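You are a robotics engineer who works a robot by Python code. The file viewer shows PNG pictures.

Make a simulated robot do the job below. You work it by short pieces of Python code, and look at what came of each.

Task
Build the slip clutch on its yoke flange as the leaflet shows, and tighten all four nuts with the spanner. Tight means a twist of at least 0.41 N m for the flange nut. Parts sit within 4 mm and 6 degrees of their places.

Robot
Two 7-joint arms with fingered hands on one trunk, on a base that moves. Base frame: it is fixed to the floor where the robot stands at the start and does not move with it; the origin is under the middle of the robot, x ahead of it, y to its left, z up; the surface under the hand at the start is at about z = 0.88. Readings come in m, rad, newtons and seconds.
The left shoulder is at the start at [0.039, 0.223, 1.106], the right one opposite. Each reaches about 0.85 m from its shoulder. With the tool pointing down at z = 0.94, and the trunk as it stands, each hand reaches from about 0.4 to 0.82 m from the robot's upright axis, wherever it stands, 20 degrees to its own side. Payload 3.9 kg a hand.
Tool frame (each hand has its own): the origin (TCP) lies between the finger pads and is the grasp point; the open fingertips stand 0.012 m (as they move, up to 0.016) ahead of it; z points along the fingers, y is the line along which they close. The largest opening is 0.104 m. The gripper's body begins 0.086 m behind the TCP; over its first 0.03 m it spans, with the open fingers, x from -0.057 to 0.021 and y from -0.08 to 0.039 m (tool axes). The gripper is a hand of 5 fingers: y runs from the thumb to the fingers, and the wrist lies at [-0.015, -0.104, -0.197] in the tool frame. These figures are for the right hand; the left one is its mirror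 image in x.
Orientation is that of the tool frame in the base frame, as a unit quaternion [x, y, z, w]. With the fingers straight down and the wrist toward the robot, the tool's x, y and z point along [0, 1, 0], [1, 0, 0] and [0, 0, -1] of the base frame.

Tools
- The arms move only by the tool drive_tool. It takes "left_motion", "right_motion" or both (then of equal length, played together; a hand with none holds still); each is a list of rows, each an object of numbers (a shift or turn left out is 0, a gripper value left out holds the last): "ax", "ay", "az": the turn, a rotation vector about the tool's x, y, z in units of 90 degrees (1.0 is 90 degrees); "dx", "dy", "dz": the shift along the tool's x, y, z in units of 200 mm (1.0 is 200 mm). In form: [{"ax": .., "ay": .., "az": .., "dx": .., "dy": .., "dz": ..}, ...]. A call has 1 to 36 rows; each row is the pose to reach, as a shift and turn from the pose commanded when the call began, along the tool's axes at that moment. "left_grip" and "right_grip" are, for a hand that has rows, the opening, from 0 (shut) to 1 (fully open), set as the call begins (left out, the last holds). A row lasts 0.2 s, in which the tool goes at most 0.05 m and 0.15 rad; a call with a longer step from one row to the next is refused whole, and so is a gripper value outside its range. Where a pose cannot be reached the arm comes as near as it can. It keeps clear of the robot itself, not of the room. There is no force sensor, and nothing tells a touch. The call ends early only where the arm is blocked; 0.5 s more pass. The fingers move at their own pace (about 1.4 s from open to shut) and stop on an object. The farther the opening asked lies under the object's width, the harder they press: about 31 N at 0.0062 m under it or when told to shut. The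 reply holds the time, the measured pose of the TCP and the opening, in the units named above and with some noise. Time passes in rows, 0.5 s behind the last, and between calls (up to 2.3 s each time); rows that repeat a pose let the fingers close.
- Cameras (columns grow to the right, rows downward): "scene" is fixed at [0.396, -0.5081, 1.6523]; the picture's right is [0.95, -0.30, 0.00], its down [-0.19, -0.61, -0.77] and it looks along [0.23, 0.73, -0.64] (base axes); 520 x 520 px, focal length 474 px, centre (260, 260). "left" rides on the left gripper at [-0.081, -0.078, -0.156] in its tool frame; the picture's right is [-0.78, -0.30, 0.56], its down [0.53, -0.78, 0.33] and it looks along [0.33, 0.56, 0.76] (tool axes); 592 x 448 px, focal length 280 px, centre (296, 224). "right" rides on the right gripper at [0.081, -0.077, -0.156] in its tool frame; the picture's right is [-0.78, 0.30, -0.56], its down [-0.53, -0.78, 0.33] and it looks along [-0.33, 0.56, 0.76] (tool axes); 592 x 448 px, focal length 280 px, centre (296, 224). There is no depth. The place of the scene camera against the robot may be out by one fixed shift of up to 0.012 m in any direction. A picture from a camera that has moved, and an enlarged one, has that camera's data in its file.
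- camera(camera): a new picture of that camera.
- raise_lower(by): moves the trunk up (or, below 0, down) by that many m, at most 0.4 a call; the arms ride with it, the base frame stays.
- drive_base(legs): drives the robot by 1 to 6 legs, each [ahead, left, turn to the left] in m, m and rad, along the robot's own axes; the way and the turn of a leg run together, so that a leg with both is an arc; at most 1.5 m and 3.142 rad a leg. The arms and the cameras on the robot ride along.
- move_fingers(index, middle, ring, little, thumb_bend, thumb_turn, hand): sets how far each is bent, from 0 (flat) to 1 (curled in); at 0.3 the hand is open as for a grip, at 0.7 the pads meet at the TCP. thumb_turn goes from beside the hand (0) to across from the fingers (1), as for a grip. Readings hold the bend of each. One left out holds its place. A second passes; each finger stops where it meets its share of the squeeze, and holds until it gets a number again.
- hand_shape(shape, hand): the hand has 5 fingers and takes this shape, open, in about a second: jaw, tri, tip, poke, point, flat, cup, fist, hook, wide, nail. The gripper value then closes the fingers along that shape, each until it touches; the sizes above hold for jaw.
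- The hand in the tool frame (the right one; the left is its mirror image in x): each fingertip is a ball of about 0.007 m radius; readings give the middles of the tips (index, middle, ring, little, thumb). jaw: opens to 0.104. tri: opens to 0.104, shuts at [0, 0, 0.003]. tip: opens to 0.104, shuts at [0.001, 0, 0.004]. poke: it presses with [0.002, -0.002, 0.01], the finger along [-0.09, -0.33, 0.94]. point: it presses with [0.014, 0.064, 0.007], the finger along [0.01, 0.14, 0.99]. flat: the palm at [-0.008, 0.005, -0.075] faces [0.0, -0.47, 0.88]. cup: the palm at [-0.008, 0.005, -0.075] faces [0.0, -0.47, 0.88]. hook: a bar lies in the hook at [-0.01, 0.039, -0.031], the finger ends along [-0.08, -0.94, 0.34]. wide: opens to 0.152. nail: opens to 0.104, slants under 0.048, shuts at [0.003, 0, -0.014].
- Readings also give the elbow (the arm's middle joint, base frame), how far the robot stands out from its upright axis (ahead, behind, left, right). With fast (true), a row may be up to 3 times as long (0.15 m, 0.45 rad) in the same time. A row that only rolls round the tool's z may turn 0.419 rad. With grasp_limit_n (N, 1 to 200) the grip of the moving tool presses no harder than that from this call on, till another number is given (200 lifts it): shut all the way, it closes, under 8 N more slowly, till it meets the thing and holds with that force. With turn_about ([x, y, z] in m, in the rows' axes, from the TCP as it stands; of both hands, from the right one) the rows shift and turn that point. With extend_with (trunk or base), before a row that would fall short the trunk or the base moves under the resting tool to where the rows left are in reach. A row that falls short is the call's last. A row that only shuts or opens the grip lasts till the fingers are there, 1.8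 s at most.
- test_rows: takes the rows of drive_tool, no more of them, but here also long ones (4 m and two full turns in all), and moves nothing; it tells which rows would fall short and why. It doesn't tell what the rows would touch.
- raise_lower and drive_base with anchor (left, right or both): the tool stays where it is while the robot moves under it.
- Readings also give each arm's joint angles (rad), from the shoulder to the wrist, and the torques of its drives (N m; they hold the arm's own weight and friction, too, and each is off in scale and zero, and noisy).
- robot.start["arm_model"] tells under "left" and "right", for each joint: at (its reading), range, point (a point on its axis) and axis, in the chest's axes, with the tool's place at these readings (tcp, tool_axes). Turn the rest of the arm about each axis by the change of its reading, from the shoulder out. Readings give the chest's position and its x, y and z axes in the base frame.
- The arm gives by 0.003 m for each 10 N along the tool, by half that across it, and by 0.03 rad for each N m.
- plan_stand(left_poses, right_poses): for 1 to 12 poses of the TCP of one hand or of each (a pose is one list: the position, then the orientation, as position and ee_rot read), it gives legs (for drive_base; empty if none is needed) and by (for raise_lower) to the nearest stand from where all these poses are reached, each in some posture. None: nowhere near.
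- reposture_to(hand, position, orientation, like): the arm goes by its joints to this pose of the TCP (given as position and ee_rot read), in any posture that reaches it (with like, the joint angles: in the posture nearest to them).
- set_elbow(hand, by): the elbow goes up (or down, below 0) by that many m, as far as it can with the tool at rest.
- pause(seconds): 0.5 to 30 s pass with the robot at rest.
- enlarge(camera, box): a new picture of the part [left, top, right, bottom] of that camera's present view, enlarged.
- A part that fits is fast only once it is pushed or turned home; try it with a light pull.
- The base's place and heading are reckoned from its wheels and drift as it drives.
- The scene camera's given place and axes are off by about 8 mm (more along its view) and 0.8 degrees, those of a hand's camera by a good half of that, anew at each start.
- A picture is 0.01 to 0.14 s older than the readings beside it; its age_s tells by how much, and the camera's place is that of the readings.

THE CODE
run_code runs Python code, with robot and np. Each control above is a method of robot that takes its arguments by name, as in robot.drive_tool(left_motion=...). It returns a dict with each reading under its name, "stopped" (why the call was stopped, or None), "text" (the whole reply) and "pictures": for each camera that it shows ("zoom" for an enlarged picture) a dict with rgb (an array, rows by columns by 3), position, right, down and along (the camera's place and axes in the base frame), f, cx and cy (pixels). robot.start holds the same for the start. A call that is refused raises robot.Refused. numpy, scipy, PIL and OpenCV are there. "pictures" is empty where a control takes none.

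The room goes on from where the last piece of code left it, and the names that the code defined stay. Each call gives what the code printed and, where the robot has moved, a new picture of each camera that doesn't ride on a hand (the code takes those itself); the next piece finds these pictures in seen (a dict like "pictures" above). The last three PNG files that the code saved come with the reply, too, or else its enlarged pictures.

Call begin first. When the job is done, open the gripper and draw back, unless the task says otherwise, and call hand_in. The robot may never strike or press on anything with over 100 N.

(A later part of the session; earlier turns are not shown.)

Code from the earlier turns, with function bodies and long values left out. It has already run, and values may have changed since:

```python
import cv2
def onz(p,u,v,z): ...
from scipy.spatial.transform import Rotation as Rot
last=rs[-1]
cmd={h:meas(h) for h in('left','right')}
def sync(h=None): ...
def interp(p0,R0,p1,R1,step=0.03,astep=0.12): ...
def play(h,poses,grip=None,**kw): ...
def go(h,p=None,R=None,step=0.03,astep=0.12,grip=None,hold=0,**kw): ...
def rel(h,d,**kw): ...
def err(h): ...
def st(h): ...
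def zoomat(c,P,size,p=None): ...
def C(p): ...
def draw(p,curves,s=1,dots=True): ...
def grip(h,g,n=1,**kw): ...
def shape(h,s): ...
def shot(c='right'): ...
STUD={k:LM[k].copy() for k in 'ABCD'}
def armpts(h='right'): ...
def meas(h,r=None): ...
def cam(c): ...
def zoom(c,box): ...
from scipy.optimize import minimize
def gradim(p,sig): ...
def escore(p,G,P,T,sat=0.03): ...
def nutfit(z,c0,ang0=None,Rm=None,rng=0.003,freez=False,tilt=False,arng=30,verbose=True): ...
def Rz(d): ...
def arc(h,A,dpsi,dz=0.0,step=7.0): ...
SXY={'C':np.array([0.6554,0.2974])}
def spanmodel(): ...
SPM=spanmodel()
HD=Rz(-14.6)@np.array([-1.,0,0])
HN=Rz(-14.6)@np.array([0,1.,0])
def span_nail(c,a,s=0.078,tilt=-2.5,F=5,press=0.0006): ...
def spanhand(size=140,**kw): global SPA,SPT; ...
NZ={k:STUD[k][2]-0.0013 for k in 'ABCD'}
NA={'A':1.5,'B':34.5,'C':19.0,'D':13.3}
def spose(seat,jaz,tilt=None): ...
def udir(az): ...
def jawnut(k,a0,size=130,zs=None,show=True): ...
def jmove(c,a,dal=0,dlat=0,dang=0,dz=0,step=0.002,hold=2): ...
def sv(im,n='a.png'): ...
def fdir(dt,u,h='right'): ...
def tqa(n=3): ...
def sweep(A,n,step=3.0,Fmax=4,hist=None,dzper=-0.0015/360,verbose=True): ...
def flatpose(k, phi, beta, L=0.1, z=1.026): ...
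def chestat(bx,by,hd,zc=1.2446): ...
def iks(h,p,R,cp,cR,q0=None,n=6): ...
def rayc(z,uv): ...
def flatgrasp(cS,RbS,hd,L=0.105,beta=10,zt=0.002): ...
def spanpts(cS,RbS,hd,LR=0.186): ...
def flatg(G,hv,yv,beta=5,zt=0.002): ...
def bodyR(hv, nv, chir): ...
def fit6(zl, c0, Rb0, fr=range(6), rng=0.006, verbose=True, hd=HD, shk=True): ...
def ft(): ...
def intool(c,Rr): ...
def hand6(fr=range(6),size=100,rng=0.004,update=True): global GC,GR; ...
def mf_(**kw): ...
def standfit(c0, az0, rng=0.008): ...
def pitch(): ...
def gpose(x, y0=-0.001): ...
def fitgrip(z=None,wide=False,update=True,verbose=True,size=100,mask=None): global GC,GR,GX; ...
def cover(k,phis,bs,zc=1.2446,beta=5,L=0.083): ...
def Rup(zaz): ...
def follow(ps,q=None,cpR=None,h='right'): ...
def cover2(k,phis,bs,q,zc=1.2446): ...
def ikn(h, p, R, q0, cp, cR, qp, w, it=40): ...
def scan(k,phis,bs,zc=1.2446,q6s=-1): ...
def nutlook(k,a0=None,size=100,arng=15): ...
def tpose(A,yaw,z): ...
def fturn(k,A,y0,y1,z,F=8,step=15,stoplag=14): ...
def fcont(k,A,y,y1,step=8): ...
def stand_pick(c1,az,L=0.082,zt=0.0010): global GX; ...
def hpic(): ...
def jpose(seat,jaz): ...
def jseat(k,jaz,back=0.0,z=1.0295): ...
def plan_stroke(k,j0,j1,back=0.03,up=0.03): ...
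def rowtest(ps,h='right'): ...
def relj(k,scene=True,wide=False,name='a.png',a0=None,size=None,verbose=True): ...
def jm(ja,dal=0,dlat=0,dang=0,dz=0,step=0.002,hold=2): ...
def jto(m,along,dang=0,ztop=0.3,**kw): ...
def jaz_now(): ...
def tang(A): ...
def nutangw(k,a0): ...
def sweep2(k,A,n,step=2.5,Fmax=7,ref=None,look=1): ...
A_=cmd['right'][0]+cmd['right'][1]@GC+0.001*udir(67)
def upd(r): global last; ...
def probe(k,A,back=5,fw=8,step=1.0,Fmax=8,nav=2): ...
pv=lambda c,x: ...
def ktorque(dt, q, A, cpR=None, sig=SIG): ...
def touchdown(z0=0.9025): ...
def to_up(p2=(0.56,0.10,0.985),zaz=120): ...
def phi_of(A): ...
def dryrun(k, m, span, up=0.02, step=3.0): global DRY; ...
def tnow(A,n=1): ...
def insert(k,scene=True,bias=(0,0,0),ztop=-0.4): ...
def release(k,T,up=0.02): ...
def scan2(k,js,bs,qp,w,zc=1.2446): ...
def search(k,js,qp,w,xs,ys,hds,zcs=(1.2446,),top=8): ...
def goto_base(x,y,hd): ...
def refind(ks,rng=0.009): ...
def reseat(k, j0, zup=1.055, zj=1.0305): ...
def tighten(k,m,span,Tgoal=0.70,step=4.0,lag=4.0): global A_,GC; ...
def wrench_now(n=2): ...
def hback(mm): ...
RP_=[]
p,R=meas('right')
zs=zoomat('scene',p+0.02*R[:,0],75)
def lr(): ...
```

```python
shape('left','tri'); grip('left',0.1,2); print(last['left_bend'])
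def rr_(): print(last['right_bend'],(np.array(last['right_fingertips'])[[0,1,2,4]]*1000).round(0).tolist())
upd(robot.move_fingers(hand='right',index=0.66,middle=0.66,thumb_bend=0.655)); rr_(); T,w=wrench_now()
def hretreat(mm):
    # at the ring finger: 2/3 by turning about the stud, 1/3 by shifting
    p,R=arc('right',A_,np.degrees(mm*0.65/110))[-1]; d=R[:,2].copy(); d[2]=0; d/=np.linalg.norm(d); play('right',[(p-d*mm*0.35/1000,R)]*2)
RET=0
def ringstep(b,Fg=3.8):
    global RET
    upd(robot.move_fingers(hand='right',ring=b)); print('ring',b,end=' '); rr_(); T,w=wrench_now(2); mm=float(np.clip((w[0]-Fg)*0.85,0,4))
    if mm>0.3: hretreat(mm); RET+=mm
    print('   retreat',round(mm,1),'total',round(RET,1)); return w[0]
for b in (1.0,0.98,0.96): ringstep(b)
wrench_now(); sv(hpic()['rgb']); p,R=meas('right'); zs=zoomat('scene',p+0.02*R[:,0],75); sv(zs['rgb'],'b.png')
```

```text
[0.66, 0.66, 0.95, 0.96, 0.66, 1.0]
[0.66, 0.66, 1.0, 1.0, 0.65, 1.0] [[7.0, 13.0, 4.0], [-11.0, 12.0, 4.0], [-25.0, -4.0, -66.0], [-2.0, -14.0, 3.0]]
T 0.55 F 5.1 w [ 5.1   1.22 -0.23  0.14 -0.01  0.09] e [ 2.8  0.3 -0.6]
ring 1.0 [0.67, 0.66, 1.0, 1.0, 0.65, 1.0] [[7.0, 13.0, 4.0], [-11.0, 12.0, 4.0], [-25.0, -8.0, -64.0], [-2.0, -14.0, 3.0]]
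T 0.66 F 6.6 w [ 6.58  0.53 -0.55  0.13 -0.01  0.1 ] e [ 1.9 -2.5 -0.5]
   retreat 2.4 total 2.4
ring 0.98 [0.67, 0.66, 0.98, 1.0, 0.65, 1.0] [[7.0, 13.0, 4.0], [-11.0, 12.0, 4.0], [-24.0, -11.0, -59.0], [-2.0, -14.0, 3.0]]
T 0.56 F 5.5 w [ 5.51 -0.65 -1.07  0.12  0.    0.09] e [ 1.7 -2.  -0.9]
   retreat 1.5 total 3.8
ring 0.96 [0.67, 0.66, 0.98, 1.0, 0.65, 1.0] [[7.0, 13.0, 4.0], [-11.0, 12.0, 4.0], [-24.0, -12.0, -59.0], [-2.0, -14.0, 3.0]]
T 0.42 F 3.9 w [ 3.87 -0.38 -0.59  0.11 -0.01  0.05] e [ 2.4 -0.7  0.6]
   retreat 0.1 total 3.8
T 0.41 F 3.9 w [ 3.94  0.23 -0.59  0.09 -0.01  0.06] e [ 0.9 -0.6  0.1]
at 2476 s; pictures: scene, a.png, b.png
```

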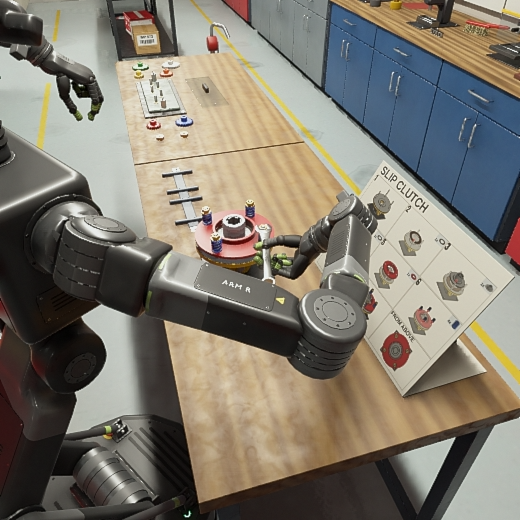

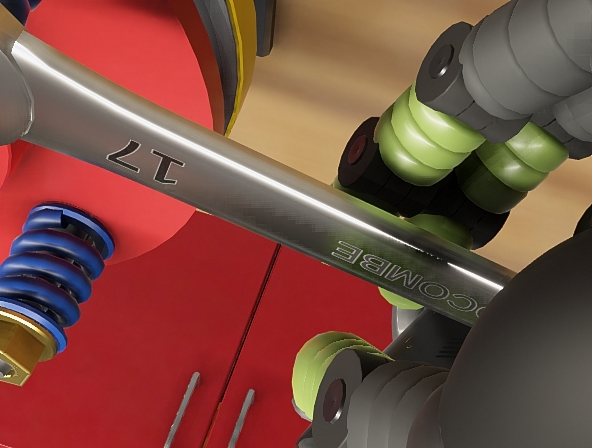

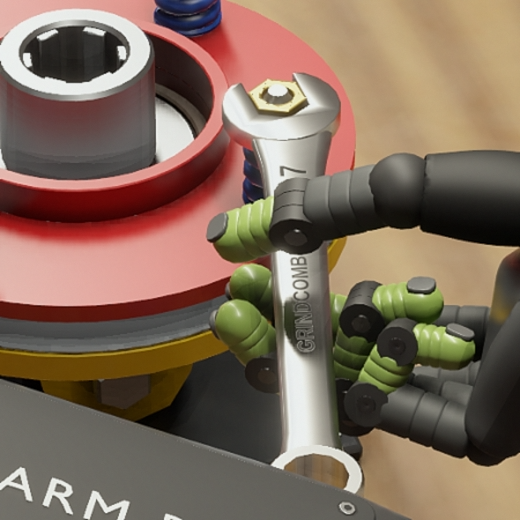

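```python
for b in (0.94,0.92,0.90,0.88): ringstep(b,3.3)
wrench_now(); sv(hpic()['rgb']); p,R=meas('right'); zs=zoomat('scene',p+0.02*R[:,0],75); sv(zs['rgb'],'b.png')
```

```text
ring 0.94 [0.67, 0.66, 0.95, 1.0, 0.65, 1.0] [[7.0, 13.0, 4.0], [-11.0, 12.0, 4.0], [-24.0, -14.0, -55.0], [-2.0, -14.0, 3.0]]
T 0.55 F 5.5 w [ 5.46  0.17 -1.11  0.11 -0.02  0.06] e [ 3.4 -0.2  0.5]
   retreat 1.8 total 5.7
ring 0.92 [0.67, 0.66, 0.92, 1.0, 0.65, 1.0] [[6.0, 12.0, 4.0], [-11.0, 12.0, 4.0], [-22.0, -15.0, -49.0], [-2.0, -14.0, 3.0]]
T 0.70 F 6.7 w [ 6.71 -0.19 -1.2   0.15 -0.03  0.06] e [ 0.4 -1.8 -0.2]
   retreat 2.9 total 8.6
ring 0.9 [0.66, 0.66, 0.9, 1.0, 0.65, 1.0] [[7.0, 12.0, 4.0], [-11.0, 12.0, 4.0], [-22.0, -16.0, -44.0], [-2.0, -14.0, 3.0]]
T 0.42 F 4.1 w [ 4.09 -0.23 -0.44  0.09 -0.03  0.01] e [ 1.  -1.4  0.6]
   retreat 0.7 total 9.2
ring 0.88 [0.65, 0.66, 0.89, 1.0, 0.65, 1.0] [[6.0, 12.0, 4.0], [-11.0, 12.0, 4.0], [-21.0, -15.0, -42.0], [-2.0, -14.0, 3.0]]
T 0.49 F 4.9 w [ 4.85 -0.31 -1.36  0.1  -0.03 -0.  ] e [ 1.  -1.5 -0.7]
   retreat 1.3 total 10.5
T 0.37 F 3.6 w [ 3.63 -0.72 -0.48  0.08 -0.02  0.01] e [-0.3 -1.4 -0.7]
at 2487 s; pictures: scene, a.png, b.png
```

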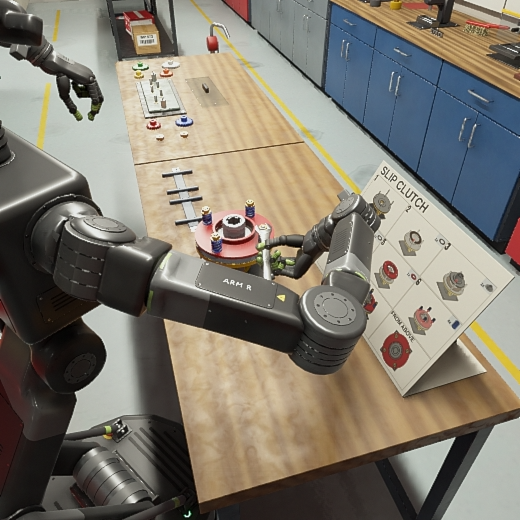

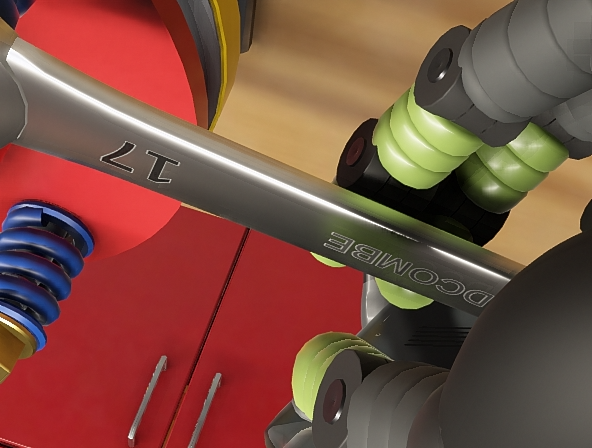

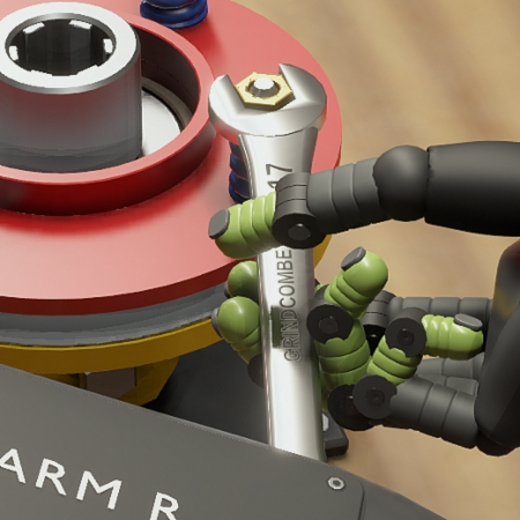

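```python
def hpic2():
    z=zoom('right',[200,200,360,321]); z['cam']='right'; z['tool']=meas('right'); return z
def spanon(k,haz,pits=(-3,0,3,6,9,12),name='a.png'):
    p,R=meas('right'); N=np.r_[STUD[k][:2],NZ[k]]; zz=zoomat('right',N,100); nw,an,_=nutfit(zz,N,NA[k],rng=0.0054,arng=7.5,verbose=False)
    zw=zoomat('right',nw-0.04*udir(haz),200); cam_=C(zw); G=gradim(zw,1.5); Gz=gradim(zz,1.5); best=None
    s_=np.linspace(0.04,0.075,16)[:,None]; wd=0.0092-0.0012*(s_-0.04)/0.035
    def mod(x):
        h=udir(haz+x[4])*np.cos(np.radians(x[2]))+[0,0,np.sin(np.radians(x[2]))]; n=np.array([0,0,1.]); n-=h*(n@h); n/=np.linalg.norm(n); n=Rot.from_rotvec(h*np.radians(x[3])).apply(n)
        Rb,_=bodyR(h,n,1); return nw-udir(haz+14.6)*x[0]/1000+[0,0,x[1]/1000],Rb
    def sc(x):
        c,Rb=mod(x); Ps=np.vstack([s_*HD+wd*sg*HN+[0,0,-0.003+0.0012*sg2] for sg,sg2 in ((1,1),(-1,-1))]); Ts=np.tile(HD,(32,1))
        return escore(C(zz),Gz,SPM[0]@Rb.T+c,SPM[1]@Rb.T)+0.5*escore(cam_,G,Ps@Rb.T+c,Ts@Rb.T)-0.02*x[4]**2
    for pit in pits:
        x=np.array(max([(sc([a,b,pit,r,0]),a,b,pit,r,0) for a in (1.5,2.5,3.5) for b in np.arange(-2,2.1,0.5) for r in (-4,0,4)])[1:],float)
        s=minimize(lambda y:-sc(y),x,method='Nelder-Mead',options=dict(initial_simplex=np.vstack([x,x+np.diag([0.4,0.3,1,2,0.5])]),xatol=0.02,fatol=1e-4))
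        if best is None or -s.fun>best[0]: best=(-s.fun,s.x)
    c,Rb=mod(best[1]); gc,gr=intool(c,Rb); hd=gr@HD; mid=gc+gr@[0,0,-0.003]; at=lambda x:(mid+hd*(x-mid[0])/hd[0])*1000
    print('out,z,pitch,roll,daz',best[1].round(1),'score',round(best[0],2),'| tool: at x=0',at(0).round(1),'at ring',at(-0.024).round(1),'L',round(mid[0]/-hd[0]*1000,1),'beta',round(np.degrees(np.arctan2(-hd[2],-hd[0])),1))
    sv(draw(zw,spanpts(c,Rb,HD)),name); return c,Rb,at(0)
NA['C']=32.4; c,Rb,h0=spanon('C',76.3)
```

```text
out,z,pitch,roll,daz [ 2.  -0.3  4.   0.7 -0.2] score 1.01 | tool: at x=0 [  0.    6.1 -14.5] at ring [-24.    7.8 -21.1] L 90.5 beta 15.4
at 2487 s; pictures: a.png
```

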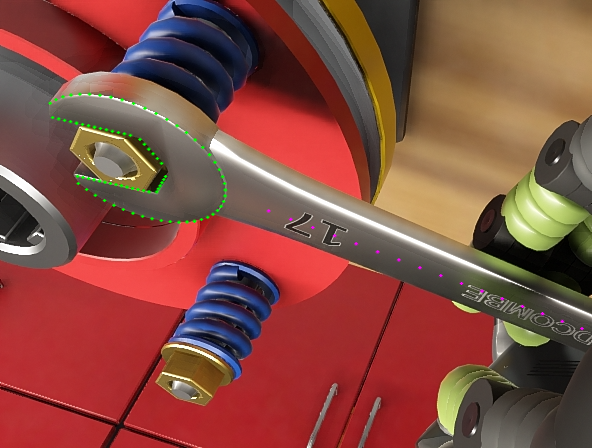

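```python
upd(robot.move_fingers(hand='right',index=0.60,middle=0.60)); rr_()
rel('right',[0,0,0.003],step=0.001,hold=1); wrench_now()
def hretreat(mm):
    p,R=arc('right',A_,np.degrees(mm*0.9/115))[-1]; d=R[:,2].copy(); d[2]=0; d/=np.linalg.norm(d); play('right',[(p-d*mm*0.1/1000+[0,0,0.0004*mm],R)]*2)
for b in (0.86,0.84,0.82): ringstep(b,3.3)
wrench_now(); c,Rb,h0=spanon('C',76.3); p,R=meas('right'); zs=zoomat('scene',p+0.02*R[:,0],75); sv(zs['rgb'],'b.png')
```

```text
[0.6, 0.6, 0.89, 1.0, 0.64, 1.0] [[6.0, 19.0, 4.0], [-11.0, 20.0, 4.0], [-22.0, -16.0, -42.0], [-2.0, -14.0, 3.0]]
T 0.03 F 0.2 w [ 0.15  0.04  0.53  0.01 -0.    0.  ] e [-0.2  0.7 -1.7]
ring 0.86 [0.6, 0.6, 0.87, 1.0, 0.64, 1.0] [[6.0, 20.0, 5.0], [-11.0, 20.0, 4.0], [-22.0, -15.0, -37.0], [-2.0, -14.0, 3.0]]
T 0.07 F 0.3 w [ 0.33  0.51  0.2   0.05 -0.01  0.  ] e [-0.3  0.6 -1.7]
   retreat 0.0 total 10.5
ring 0.84 [0.61, 0.63, 0.86, 1.0, 0.64, 1.0] [[5.0, 18.0, 4.0], [-13.0, 17.0, 2.0], [-23.0, -17.0, -35.0], [-2.0, -14.0, 3.0]]
T 0.10 F 0.5 w [ 0.54 -0.34  1.13  0.05 -0.01 -0.01] e [ 0.4  1.  -2. ]
   retreat 0.0 total 10.5
ring 0.82 [0.59, 0.6, 0.83, 1.0, 0.64, 1.0] [[6.0, 20.0, 3.0], [-10.0, 19.0, 4.0], [-23.0, -13.0, -28.0], [-2.0, -14.0, 3.0]]
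T 0.14 F 0.5 w [ 0.54 -0.02  1.56  0.1  -0.02 -0.01] e [ 1.3  1.2 -1.8]
   retreat 0.0 total 10.5
T 0.12 F 0.3 w [ 0.3   0.66  1.62  0.1  -0.03  0.01] e [ 1.3  0.6 -1. ]
out,z,pitch,roll,daz [ 3.1  0.3 10.7  2.5  0.4] score 1.04 | tool: at x=0 [  0.   18.1 -14. ] at ring [-24.   22.7 -20.5] L 87.2 beta 15.1
at 2497 s; pictures: scene, a.png, b.png
```

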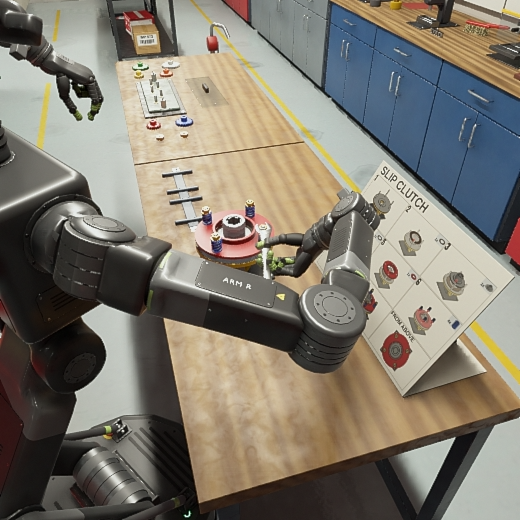

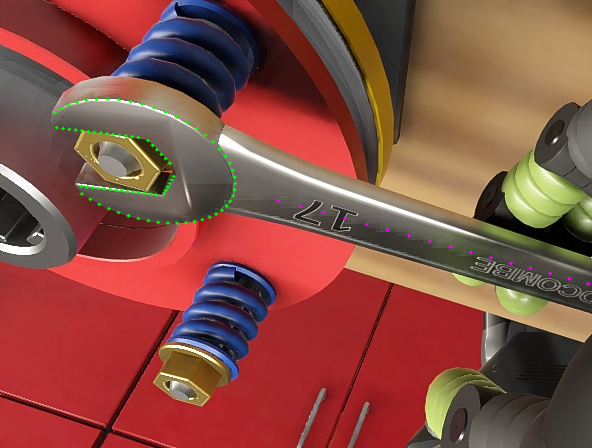

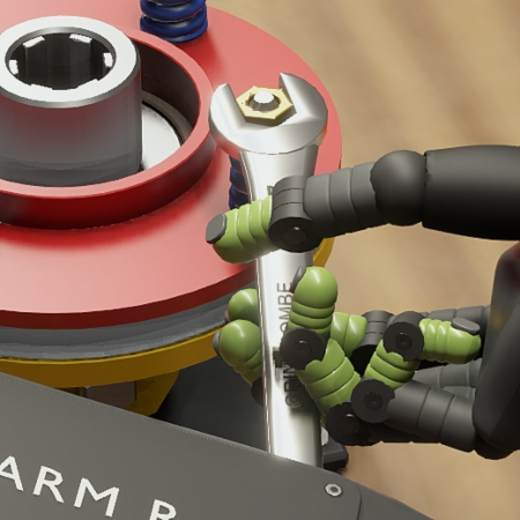

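```python
upd(robot.move_fingers(hand='right',ring=0.88)); upd(robot.move_fingers(hand='right',ring=0.96)); rr_()
rel('right',[0,0,0.012],step=0.002,hold=1); wrench_now(); c,Rb,h0=spanon('C',76.3)
upd(robot.move_fingers(hand='right',index=0.56,middle=0.56)); rel('right',[0,0,0.004],step=0.002,hold=1)
upd(robot.move_fingers(hand='right',index=0.52,middle=0.52)); rel('right',[0,0,0.004],step=0.002,hold=1); rr_()
wrench_now(); c,Rb,h0=spanon('C',76.3); p,R=meas('right'); zs=zoomat('scene',p+0.02*R[:,0],75); sv(zs['rgb'],'b.png')
```

```text
[0.62, 0.6, 0.92, 1.0, 0.64, 1.0] [[5.0, 18.0, 4.0], [-12.0, 21.0, 5.0], [-23.0, -17.0, -47.0], [-2.0, -14.0, 3.0]]
T 0.24 F 2.1 w [ 2.09 -0.49  2.02  0.07 -0.02  0.04] e [ 2.4 -0.2 -0.9]
out,z,pitch,roll,daz [ 2.4  0.6  2.1  2.3 -0.3] score 1.02 | tool: at x=0 [  0.   16.3 -10.5] at ring [-24.   17.1 -17.2] L 86.3 beta 15.6
[0.5, 0.52, 0.92, 1.0, 0.65, 1.0] [[5.0, 34.0, 4.0], [-10.0, 31.0, 4.0], [-23.0, -15.0, -48.0], [-2.0, -14.0, 3.0]]
T 0.03 F -0.1 w [-0.07 -0.25  0.26  0.04 -0.    0.01] e [-0.2  1.7 -0.5]
out,z,pitch,roll,daz [3.8 0.  5.5 2.8 0.4] score 0.98 | tool: at x=0 [  0.   30.4 -10.2] at ring [-24.   32.7 -17.2] L 84.5 beta 16.2
at 2506 s; pictures: scene, a.png, b.png
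```

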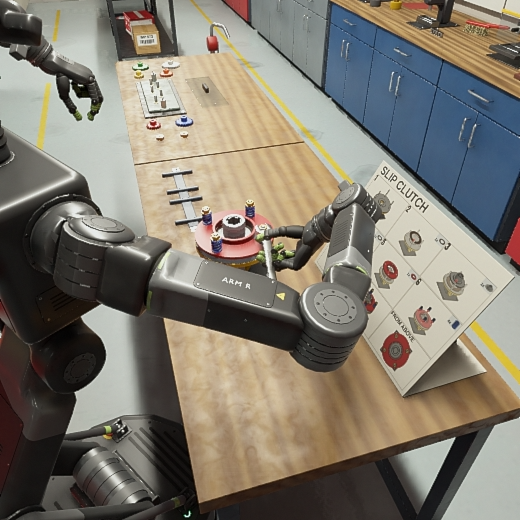

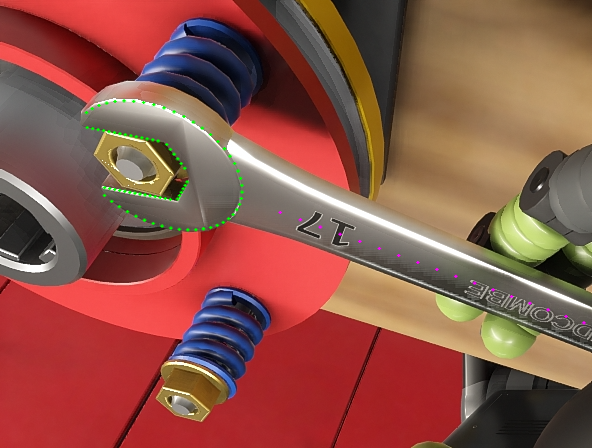

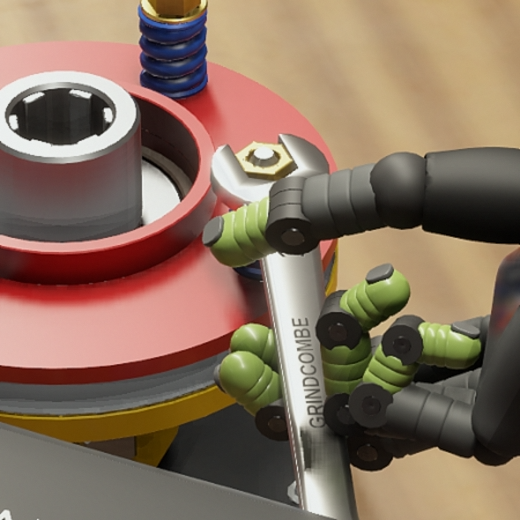

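```python
SX=np.array([3.8,0,5.5,2.8,80.])
def spanon2(k,name='a.png'):
    global SX
    p,R=meas('right'); N=np.r_[STUD[k][:2],NZ[k]]; zz=zoomat('right',N,100); nw,an,_=nutfit(zz,N,NA[k],rng=0.0066,arng=7.5,verbose=False)
    zw=zoomat('right',nw-0.04*udir(SX[4]),200); zs=zoomat('scene',N-0.06*udir(SX[4]),80); off=np.r_[SXY[k],NZ[k]]-nw
    Gw,Gz,Gs=gradim(zw,1.5),gradim(zz,1.5),gradim(zs,1.8); cw,cz,cs=C(zw),C(zz),C(zs)
    s_=np.linspace(0.04,0.075,16)[:,None]; wd=0.0092-0.0012*(s_-0.04)/0.035; Ps=np.vstack([s_*HD+wd*sg*HN+[0,0,-0.003+0.0012*sg] for sg in (1,-1)]); Ts=np.tile(HD,(32,1))
    s2=np.linspace(0.05,0.15,30)[:,None]; w2=0.0086-0.0014*(s2-0.05)/0.1; P2=np.vstack([s2*HD+w2*sg*HN+[0,0,-0.003] for sg in (1,-1)]); T2=np.tile(HD,(60,1))
    def mod(x):
        h=udir(x[4])*np.cos(np.radians(x[2]))+[0,0,np.sin(np.radians(x[2]))]; n=np.array([0,0,1.]); n-=h*(n@h); n/=np.linalg.norm(n); n=Rot.from_rotvec(h*np.radians(x[3])).apply(n)
        Rb,_=bodyR(h,n,1); return nw-udir(x[4]+14.6)*x[0]/1000+[0,0,x[1]/1000],Rb
    def sc(x):
        c,Rb=mod(x); return escore(cz,Gz,SPM[0]@Rb.T+c,SPM[1]@Rb.T)+0.5*escore(cw,Gw,Ps@Rb.T+c,Ts@Rb.T)+escore(cs,Gs,P2@Rb.T+c+off,T2@Rb.T)
    cand=sorted([(sc([a,b,pt,SX[3],az]),a,b,pt,SX[3],az) for a in SX[0]+np.array([-1.5,0,1.5]) for b in np.arange(-2,2.1,0.8) for pt in SX[2]+np.arange(-4.5,4.6,1.5) for az in SX[4]+np.arange(-5,5.1,1)],reverse=True)
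    best=None
    for cd in cand[:4]:
        x=np.array(cd[1:],float); s=minimize(lambda y:-sc(y),x,method='Nelder-Mead',options=dict(initial_simplex=np.vstack([x,x+np.diag([0.5,0.3,0.8,2,0.5])]),xatol=0.02,fatol=1e-4))
        if best is None or -s.fun>best[0]: best=(-s.fun,s.x)
    SX=best[1]; c,Rb=mod(SX); gc,gr=intool(c,Rb); hd=gr@HD; mid=gc+gr@[0,0,-0.003]; at=lambda x:(mid+hd*(x-mid[0])/hd[0])*1000
    print('out,z,pitch,roll,haz',SX.round(1),'nut',round(an,1),'score',round(best[0],2),'| tool at x=0',at(0).round(1),'L',round(mid[0]/-hd[0]*1000,1),'beta',round(np.degrees(np.arctan2(-hd[2],-hd[0])),1))
    sv(np.hstack([draw(zw,spanpts(c,Rb,HD)),cv2.resize(draw(zs,[P2@Rb.T+c+off]),(448,448))]),name); return c,Rb,at(0)
c,Rb,h0=spanon2('C')
```

```text
out,z,pitch,roll,haz [ 4.   0.4  3.6  3.3 79.5] nut 32.2 score 1.59 | tool at x=0 [  0.   27.8 -15. ] L 85.5 beta 19.2
at 2506 s; pictures: a.png
```

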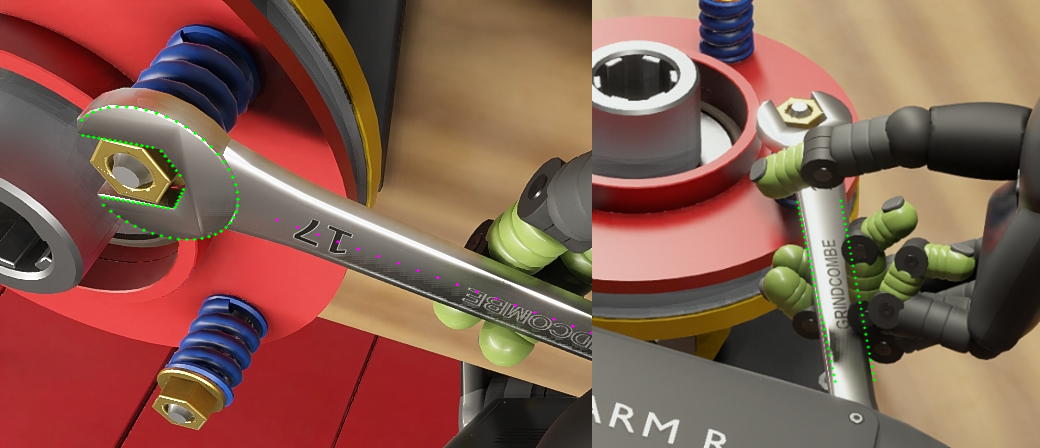

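```python
for i in range(2):
    p,R=arc('right',A_,3.0)[-1]; play('right',interp(*cmd['right'],p+0.0015*udir(92),R,0.002,0.02)+[(p+0.0015*udir(92),R)]); wrench_now(2); c,Rb,h0=spanon2('C',name='ab'[i]+'.png')
rr_()
```

```text
T -0.10 F -1.1 w [-1.1  -0.23 -0.08 -0.01  0.02  0.  ] e [-0.9  0.3 -1.6]
out,z,pitch,roll,haz [ 3.7  0.3  3.8  1.3 80.3] nut 32.4 score 1.76 | tool at x=0 [  0.   26.9 -13. ] L 86.5 beta 16.6
T -0.10 F -1.3 w [-1.32 -0.4   0.13  0.    0.01 -0.01] e [ 0.1  0.2 -1.7]
out,z,pitch,roll,haz [ 3.7  0.3  3.2  1.  81.2] nut 33.1 score 1.71 | tool at x=0 [ 0.  25.3 -9.8] L 82.7 beta 14.7
[0.5, 0.52, 0.92, 1.0, 0.65, 1.0] [[4.0, 32.0, 4.0], [-12.0, 30.0, 3.0], [-23.0, -15.0, -48.0], [-2.0, -14.0, 3.0]]
at 2509 s; pictures: scene, a.png, b.png
```

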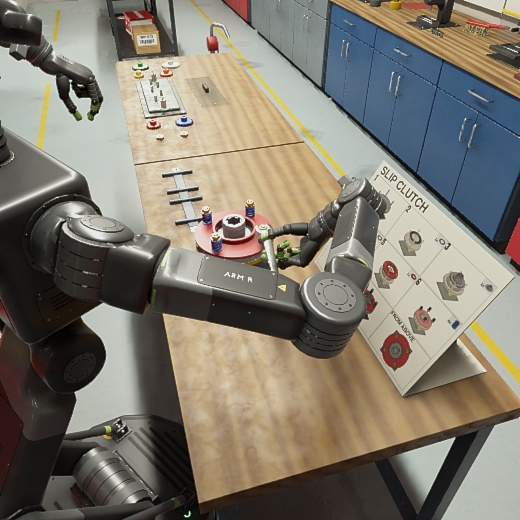

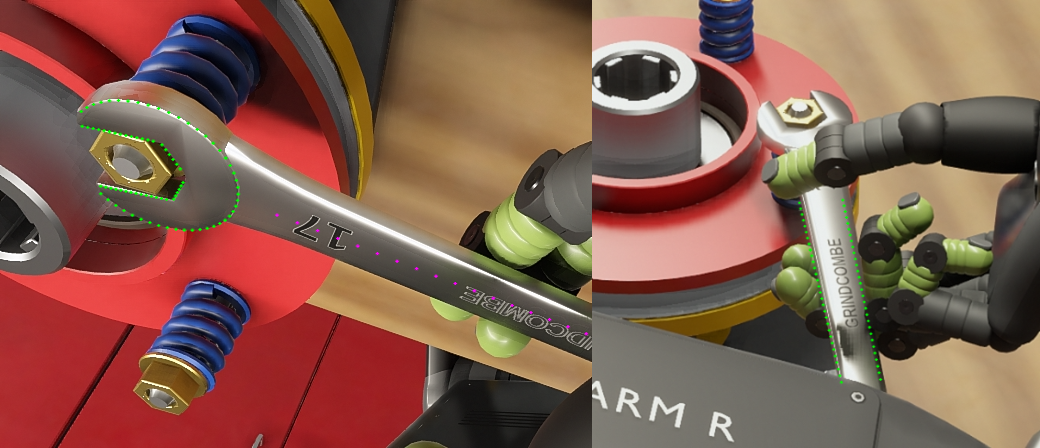

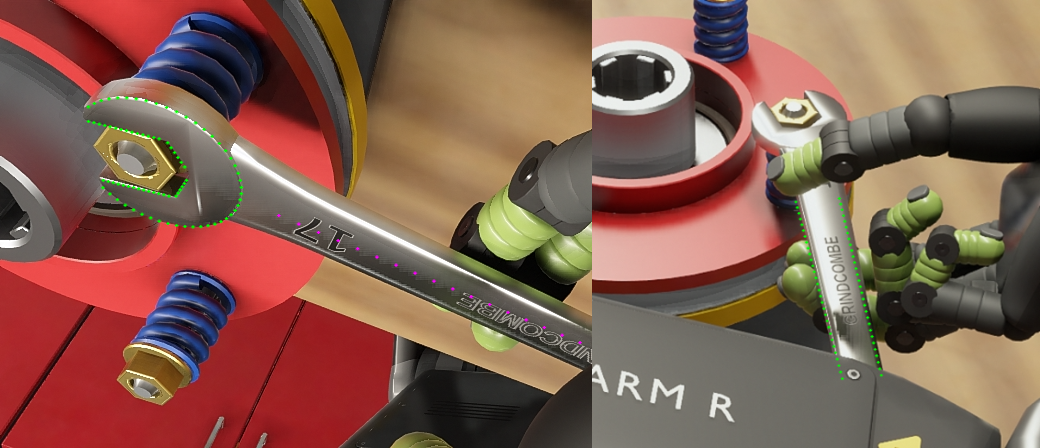

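```python
for i in range(4):
    d=min(2.6,(0.5-h0[2])/1.35)
    if d<0.5: break
    p,R=arc('right',A_,d)[-1]; play('right',interp(*cmd['right'],p,R,0.002,0.02)+[(p,R)]); wrench_now(2); c,Rb,h0=spanon2('C')
rr_(); st('right')
```

```text
T -0.04 F -0.8 w [-0.82 -0.17  0.28  0.03  0.    0.  ] e [-1.4  2.8 -0.9]
out,z,pitch,roll,haz [ 3.5  0.4  1.3  0.1 82.1] nut 33.3 score 1.64 | tool at x=0 [ 0.  23.3 -9.8] L 80.0 beta 13.3
T -0.01 F -0.4 w [-0.4   0.05  0.21  0.02 -0.    0.  ] e [-0.2  1.   0. ]
out,z,pitch,roll,haz [ 3.5  0.4  0.2  0.2 82.1] nut 33.2 score 1.61 | tool at x=0 [ 0.  21.7 -2.8] L 80.5 beta 10.6
T -0.08 F -0.8 w [-0.81  0.34  0.15 -0.02 -0.01 -0.01] e [-0.7  0.2 -2.7]
out,z,pitch,roll,haz [ 3.5  0.4  0.2  0.2 81.1] nut 33.6 score 1.52 | tool at x=0 [ 0.  18.6  1.1] L 80.7 beta 7.6
[0.52, 0.52, 0.92, 1.0, 0.65, 1.0] [[5.0, 30.0, 4.0], [-11.0, 31.0, 4.0], [-23.0, -15.0, -48.0], [-2.0, -14.0, 3.0]]
right p [0.6433 0.2144 1.0445] err mm [-0.7  0.2 -2.7] deg [-0.05 -0.03 -0.17] w 0.0302 q [ 1.19  0.87 -1.17  1.35  2.11 -1.82  1.34] t 2514.3
at 2514 s; pictures: scene, a.png
```

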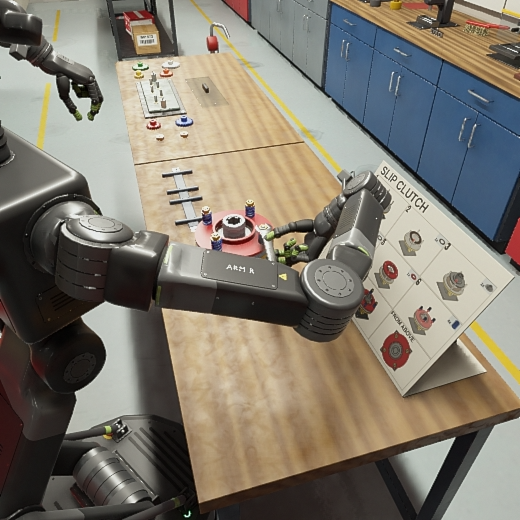

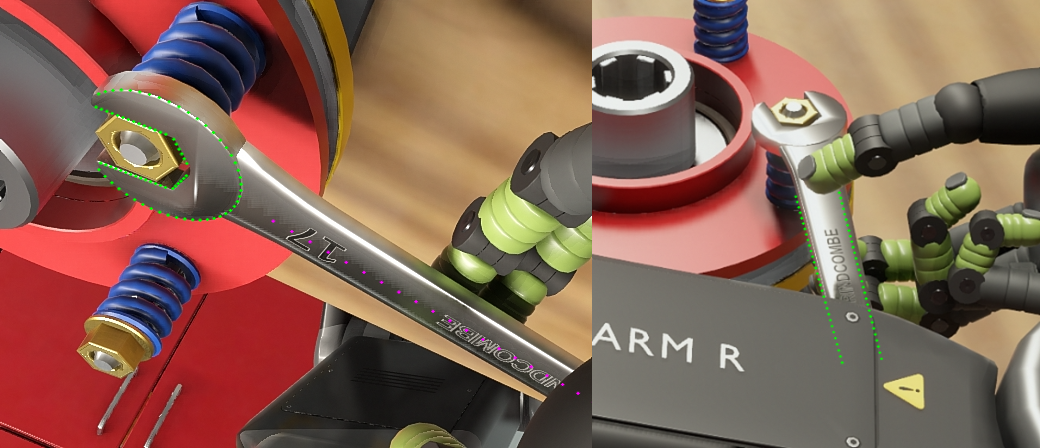

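```python
def ondepth(h0):
    T=np.array(last['right_fingertips'])*1000; y=(T[0,1]+T[1,1])/2-8.7; z=h0[2]+(y-h0[1])*(h0[2]+156)/(h0[1]+77); print('   tips y',T[[0,1],1].round(1),'-> depth if resting on the tips',round(z,1)); return z
ondepth(h0)
p,R=arc('right',A_,-3.0)[-1]; play('right',interp(*cmd['right'],p,R,0.002,0.02)+[(p,R)])
for b in (0.56,0.60,0.64):
    upd(robot.move_fingers(hand='right',index=b,middle=b)); rel('right',[0,0,-0.005],step=0.002,hold=1); wrench_now(1); c,Rb,h0=spanon2('C'); ondepth(h0)
rr_()
```

```text
tips y [30.2 31.2] -> depth if resting on the tips 6.7
T -0.05 F -0.3 w [-0.26  0.5  -1.01 -0.03 -0.01 -0.02] e [ 0.9  1.7 -1. ]
out,z,pitch,roll,haz [ 5.4  0.6 -4.5 -3.  83.1] nut 33.4 score 0.66 | tool at x=0 [  0.    9.9 -10. ] L 78.9 beta 13.0
   tips y [25.2 27. ] -> depth if resting on the tips 2.6
T -0.00 F 0.0 w [ 0.02  0.3  -1.02 -0.   -0.01 -0.01] e [-0.2 -0.4  1.1]
out,z,pitch,roll,haz [ 4.7  0.4 -2.7 -1.8 83.1] nut 33.4 score 0.73 | tool at x=0 [ 0.   9.2 -7.5] L 81.6 beta 12.9
   tips y [20.5 23.1] -> depth if resting on the tips -0.6
T 0.07 F 0.3 w [ 0.33  0.14 -0.86  0.04  0.01  0.03] e [-2.  -0.5  0. ]
out,z,pitch,roll,haz [ 5.2  0.4 -1.3 -1.7 83.3] nut 33.2 score 0.77 | tool at x=0 [ 0.   5.3 -9.5] L 82.3 beta 13.0
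   tips y [14.7 18.8] -> depth if resting on the tips -4.6
[0.64, 0.6, 0.92, 1.0, 0.65, 1.0] [[6.0, 15.0, 4.0], [-11.0, 19.0, 5.0], [-23.0, -15.0, -48.0], [-2.0, -14.0, 3.0]]
at 2522 s; pictures: scene, a.png
```

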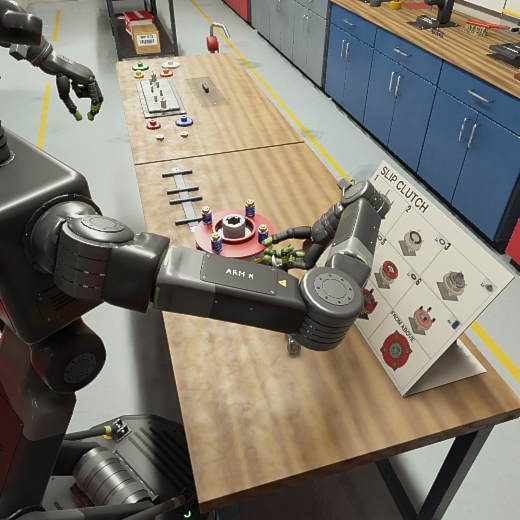

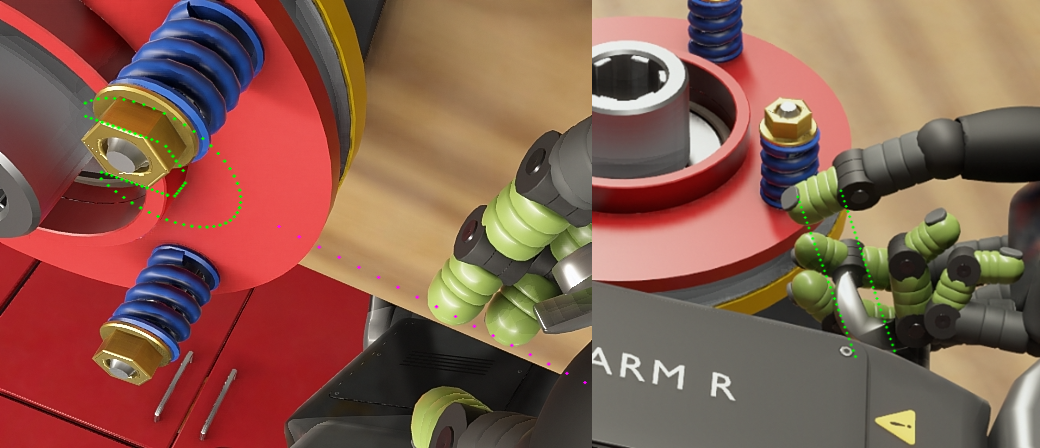

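```python
v=shot('right'); sv(cv2.resize(np.array(v['rgb']).astype(np.uint8),None,fx=2,fy=2)); p,R=meas('right')
zs=zoomat('scene',[0.65,0.15,0.97],140); sv(zs['rgb'],'b.png'); rr_(); st('right'); print(R.round(3), last['right_elbow'])
print(onz(C(cam('scene')),293,347,0.895))
vl=shot('left'); sv(vl['rgb'],'c.png')
```

```text
[0.64, 0.6, 0.92, 1.0, 0.65, 1.0] [[6.0, 15.0, 4.0], [-11.0, 19.0, 5.0], [-23.0, -15.0, -48.0], [-2.0, -14.0, 3.0]]
right p [0.6376 0.2143 1.0322] err mm [-2.  -0.5  0. ] deg [-0.21  0.03 -0.21] w 0.0152 q [ 1.15  0.9  -1.16  1.39  2.1  -1.76  1.36] t 2521.6
[[ 0.332  0.115 -0.936]
 [ 0.943 -0.006  0.334]
 [ 0.033 -0.993 -0.11 ]] [0.6205, -0.1004, 1.1582]
[0.642 0.052 0.895]
at 2522 s; pictures: a.png, b.png, c.png
```

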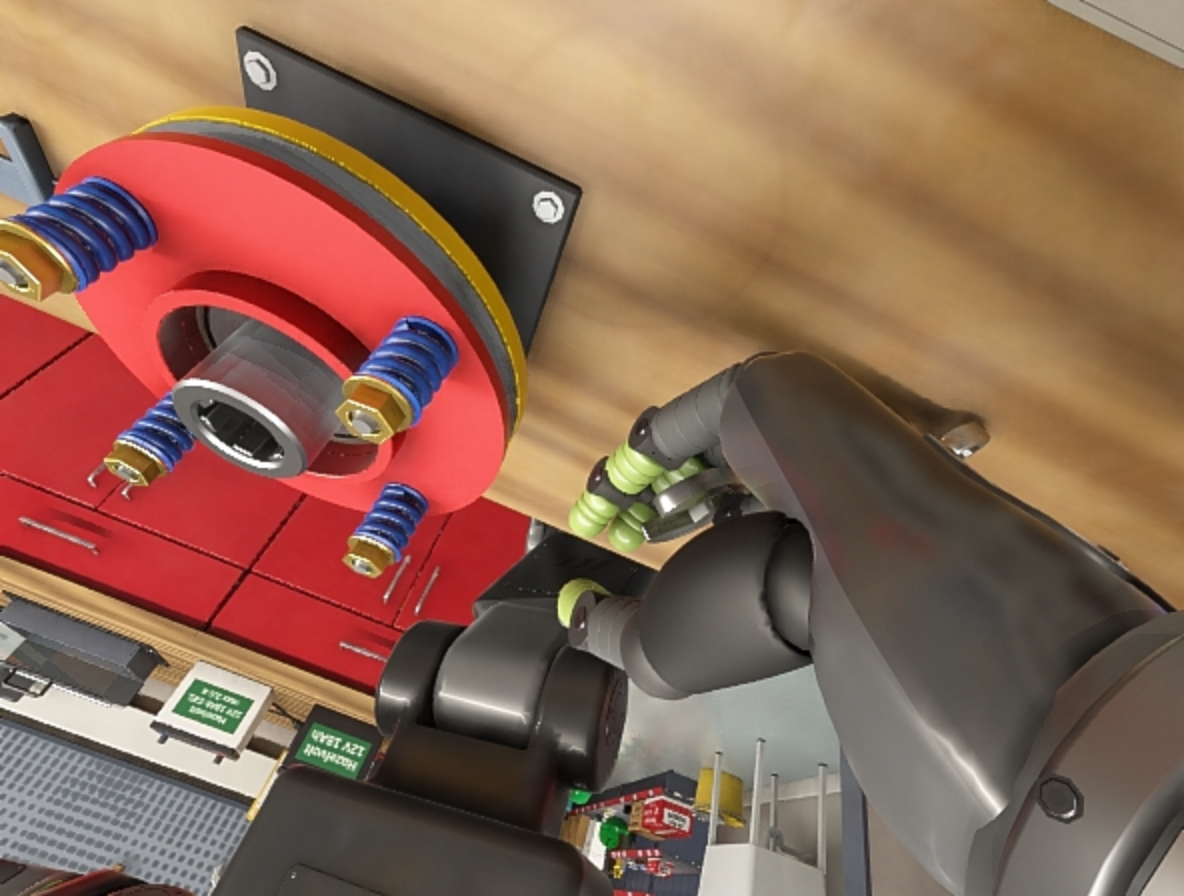

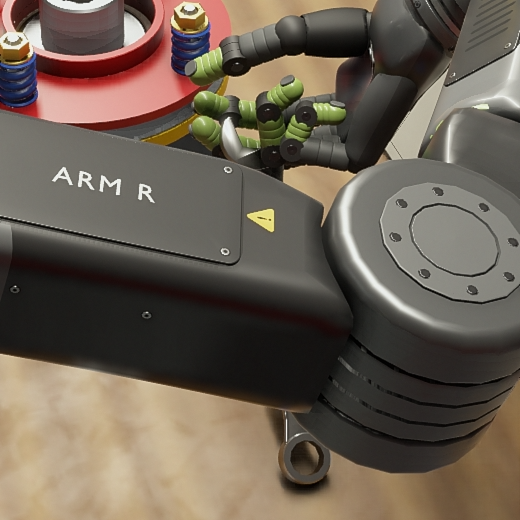

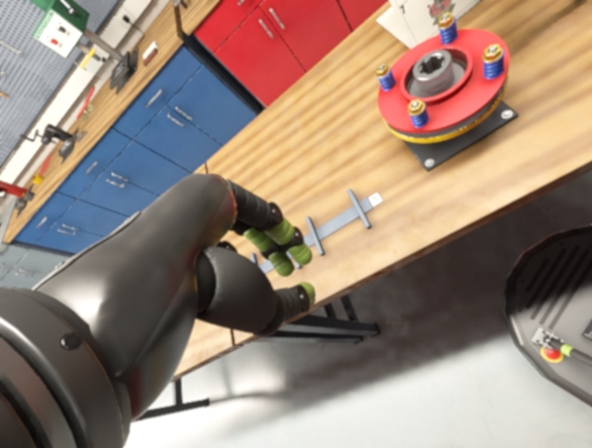

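```python
p,R=cmd['right']
go('right',p+[-0.004,-0.012,-0.025],R,step=0.003,hold=1)
v=shot('right'); sv(v['rgb'])
go('right',p+[-0.012,-0.022,-0.05],Rz(-7)@R,step=0.003,astep=0.02,hold=1); st('right')
v=shot('right'); sv(v['rgb'],'b.png'); zs=zoomat('scene',[0.65,0.15,0.95],140); sv(zs['rgb'],'c.png'); print(armpts().round(3))
```

```text
right p [0.6269 0.1912 0.9818] err mm [-0.7 -1.6 -0.4] deg [-0.2   0.15  0.07] w 0.0171 q [ 1.02  1.02 -1.19  1.49  2.1  -1.58  1.34] t 2526.7
[[ 0.286  0.071  1.244]
 [ 0.321  0.01   1.244]
 [ 0.4   -0.04   1.217]
 [ 0.596 -0.141  1.151]
 [ 0.667 -0.075  1.133]
 [ 0.785  0.092  1.108]
 [ 0.75   0.11   1.07 ]]
at 2527 s; pictures: scene, a.png, b.png, c.png
```

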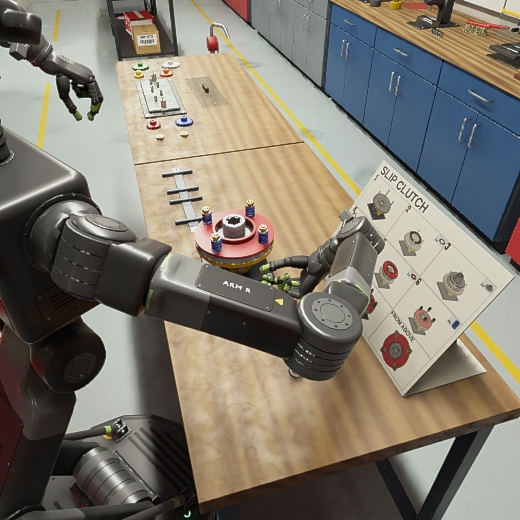

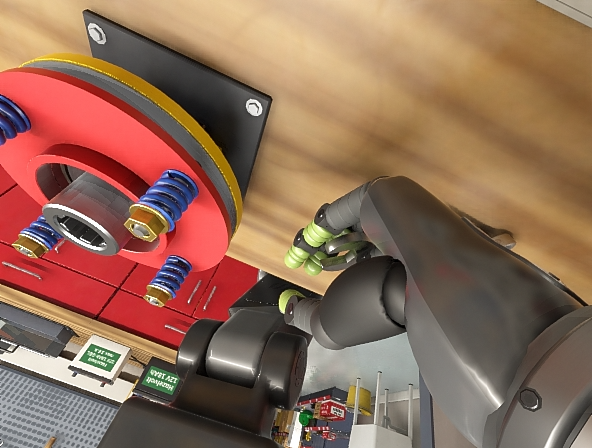

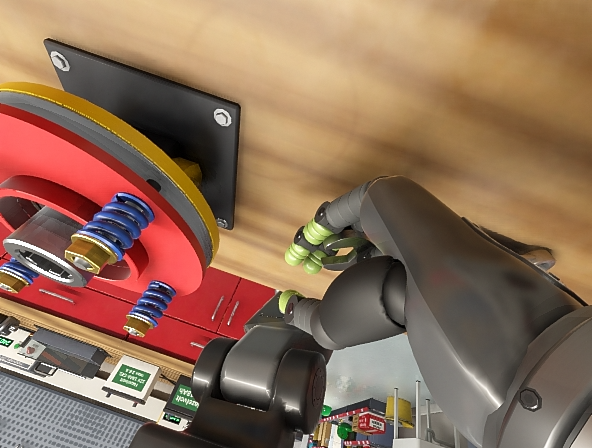

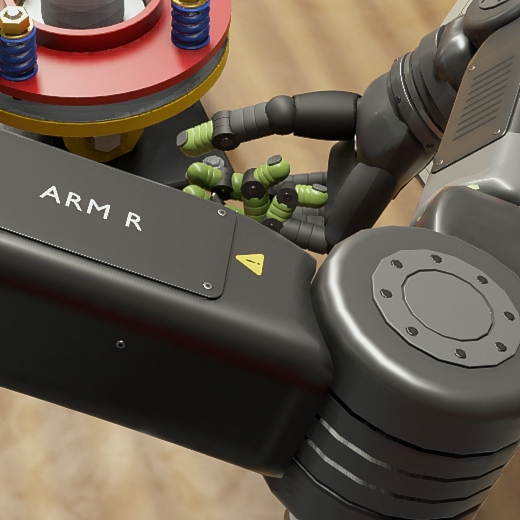

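```python
p,R=cmd['right']
go('right',np.array([0.61,0.195,0.945]),Rz(-25)@R,step=0.003,astep=0.03,hold=1); st('right')
v=shot('right'); sv(cv2.resize(np.array(v['rgb']).astype(np.uint8),None,fx=2,fy=2),'b.png'); zs=zoomat('scene',[0.62,0.12,0.92],140); sv(zs['rgb'],'c.png'); print(armpts().round(3))
```

```text
right p [0.6105 0.1937 0.944 ] err mm [ 0.5 -1.3 -1. ] deg [-0.39 -0.29  0.02] w 0.0154 q [ 0.8   1.23 -1.18  1.78  2.11 -1.08  1.6 ] t 2530.8
[[ 0.286  0.07   1.243]
 [ 0.321  0.009  1.242]
 [ 0.387 -0.059  1.22 ]
 [ 0.555 -0.206  1.16 ]
 [ 0.616 -0.135  1.127]
 [ 0.711  0.038  1.069]
 [ 0.688  0.069  1.032]]
at 2531 s; pictures: scene, b.png, c.png
```

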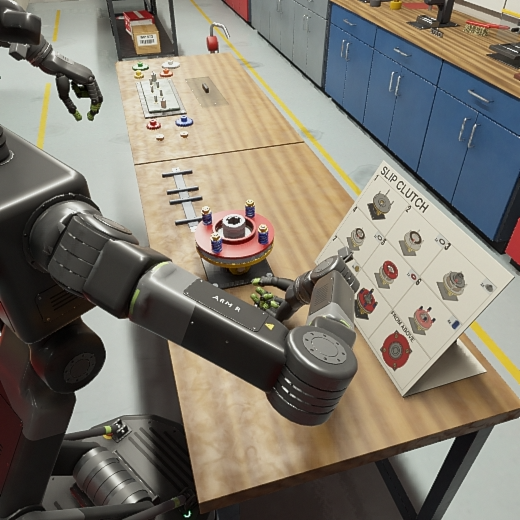

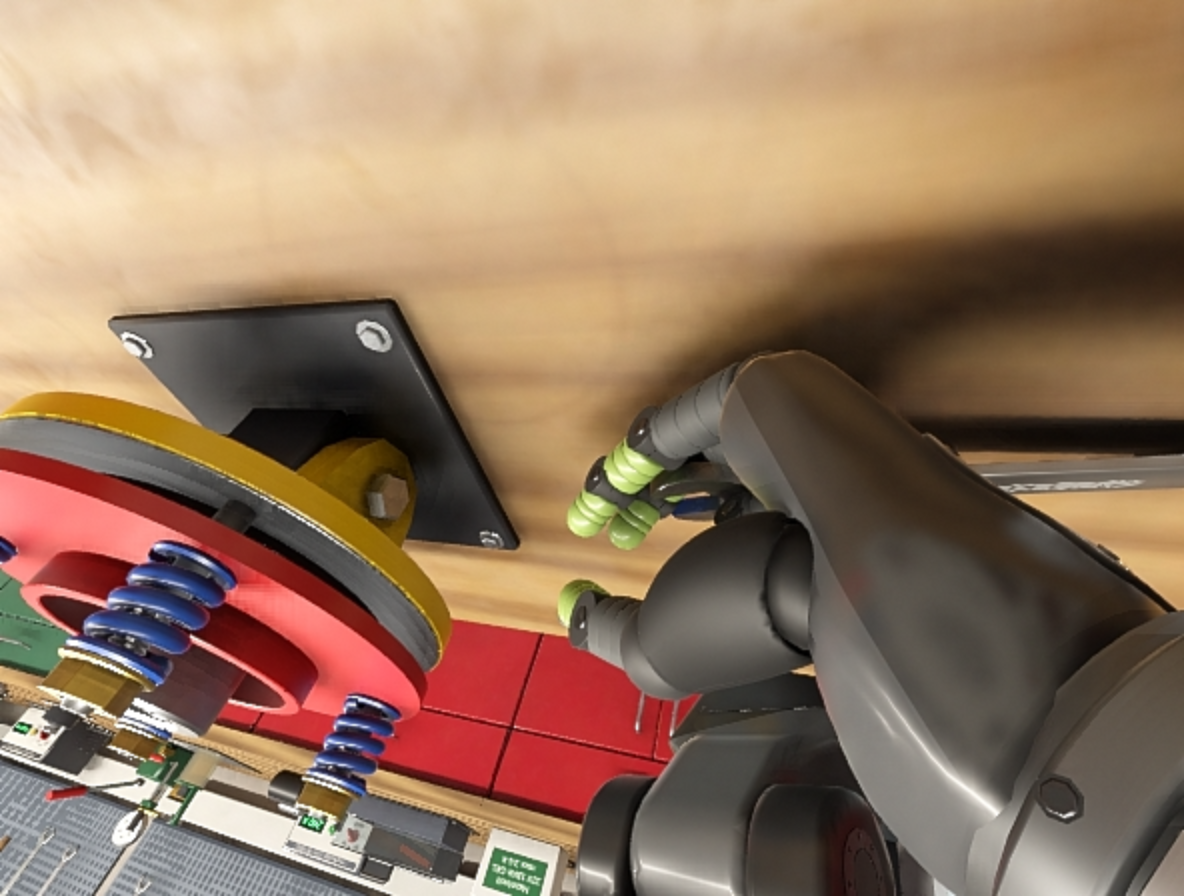

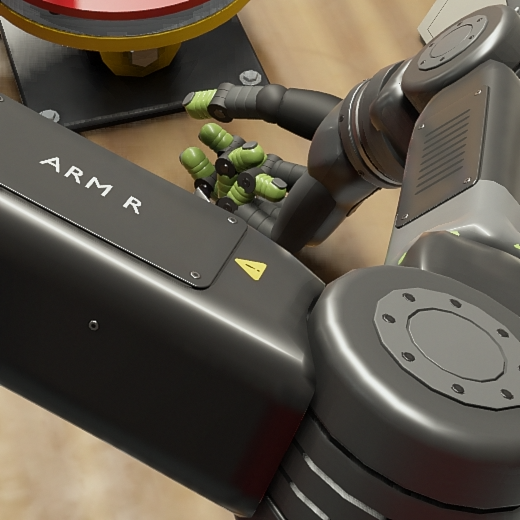

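```python
upd(robot.move_fingers(hand='right',ring=1.0,thumb_bend=0.68)); rr_()
rel('right',[0.0,0.012,-0.003],step=0.002,hold=1); v=shot('right'); sv(v['rgb'])
rel('right',[0.0,0.013,0],step=0.002,hold=2); v=shot('right'); sv(v['rgb'],'b.png'); zs=zoomat('scene',[0.62,0.12,0.92],140); sv(zs['rgb'],'c.png')
```

```text
[0.64, 0.61, 0.94, 1.0, 0.68, 1.0] [[6.0, 15.0, 4.0], [-12.0, 18.0, 5.0], [-24.0, -14.0, -53.0], [-2.0, -10.0, 3.0]]
at 2535 s; pictures: scene, a.png, b.png, c.png
```

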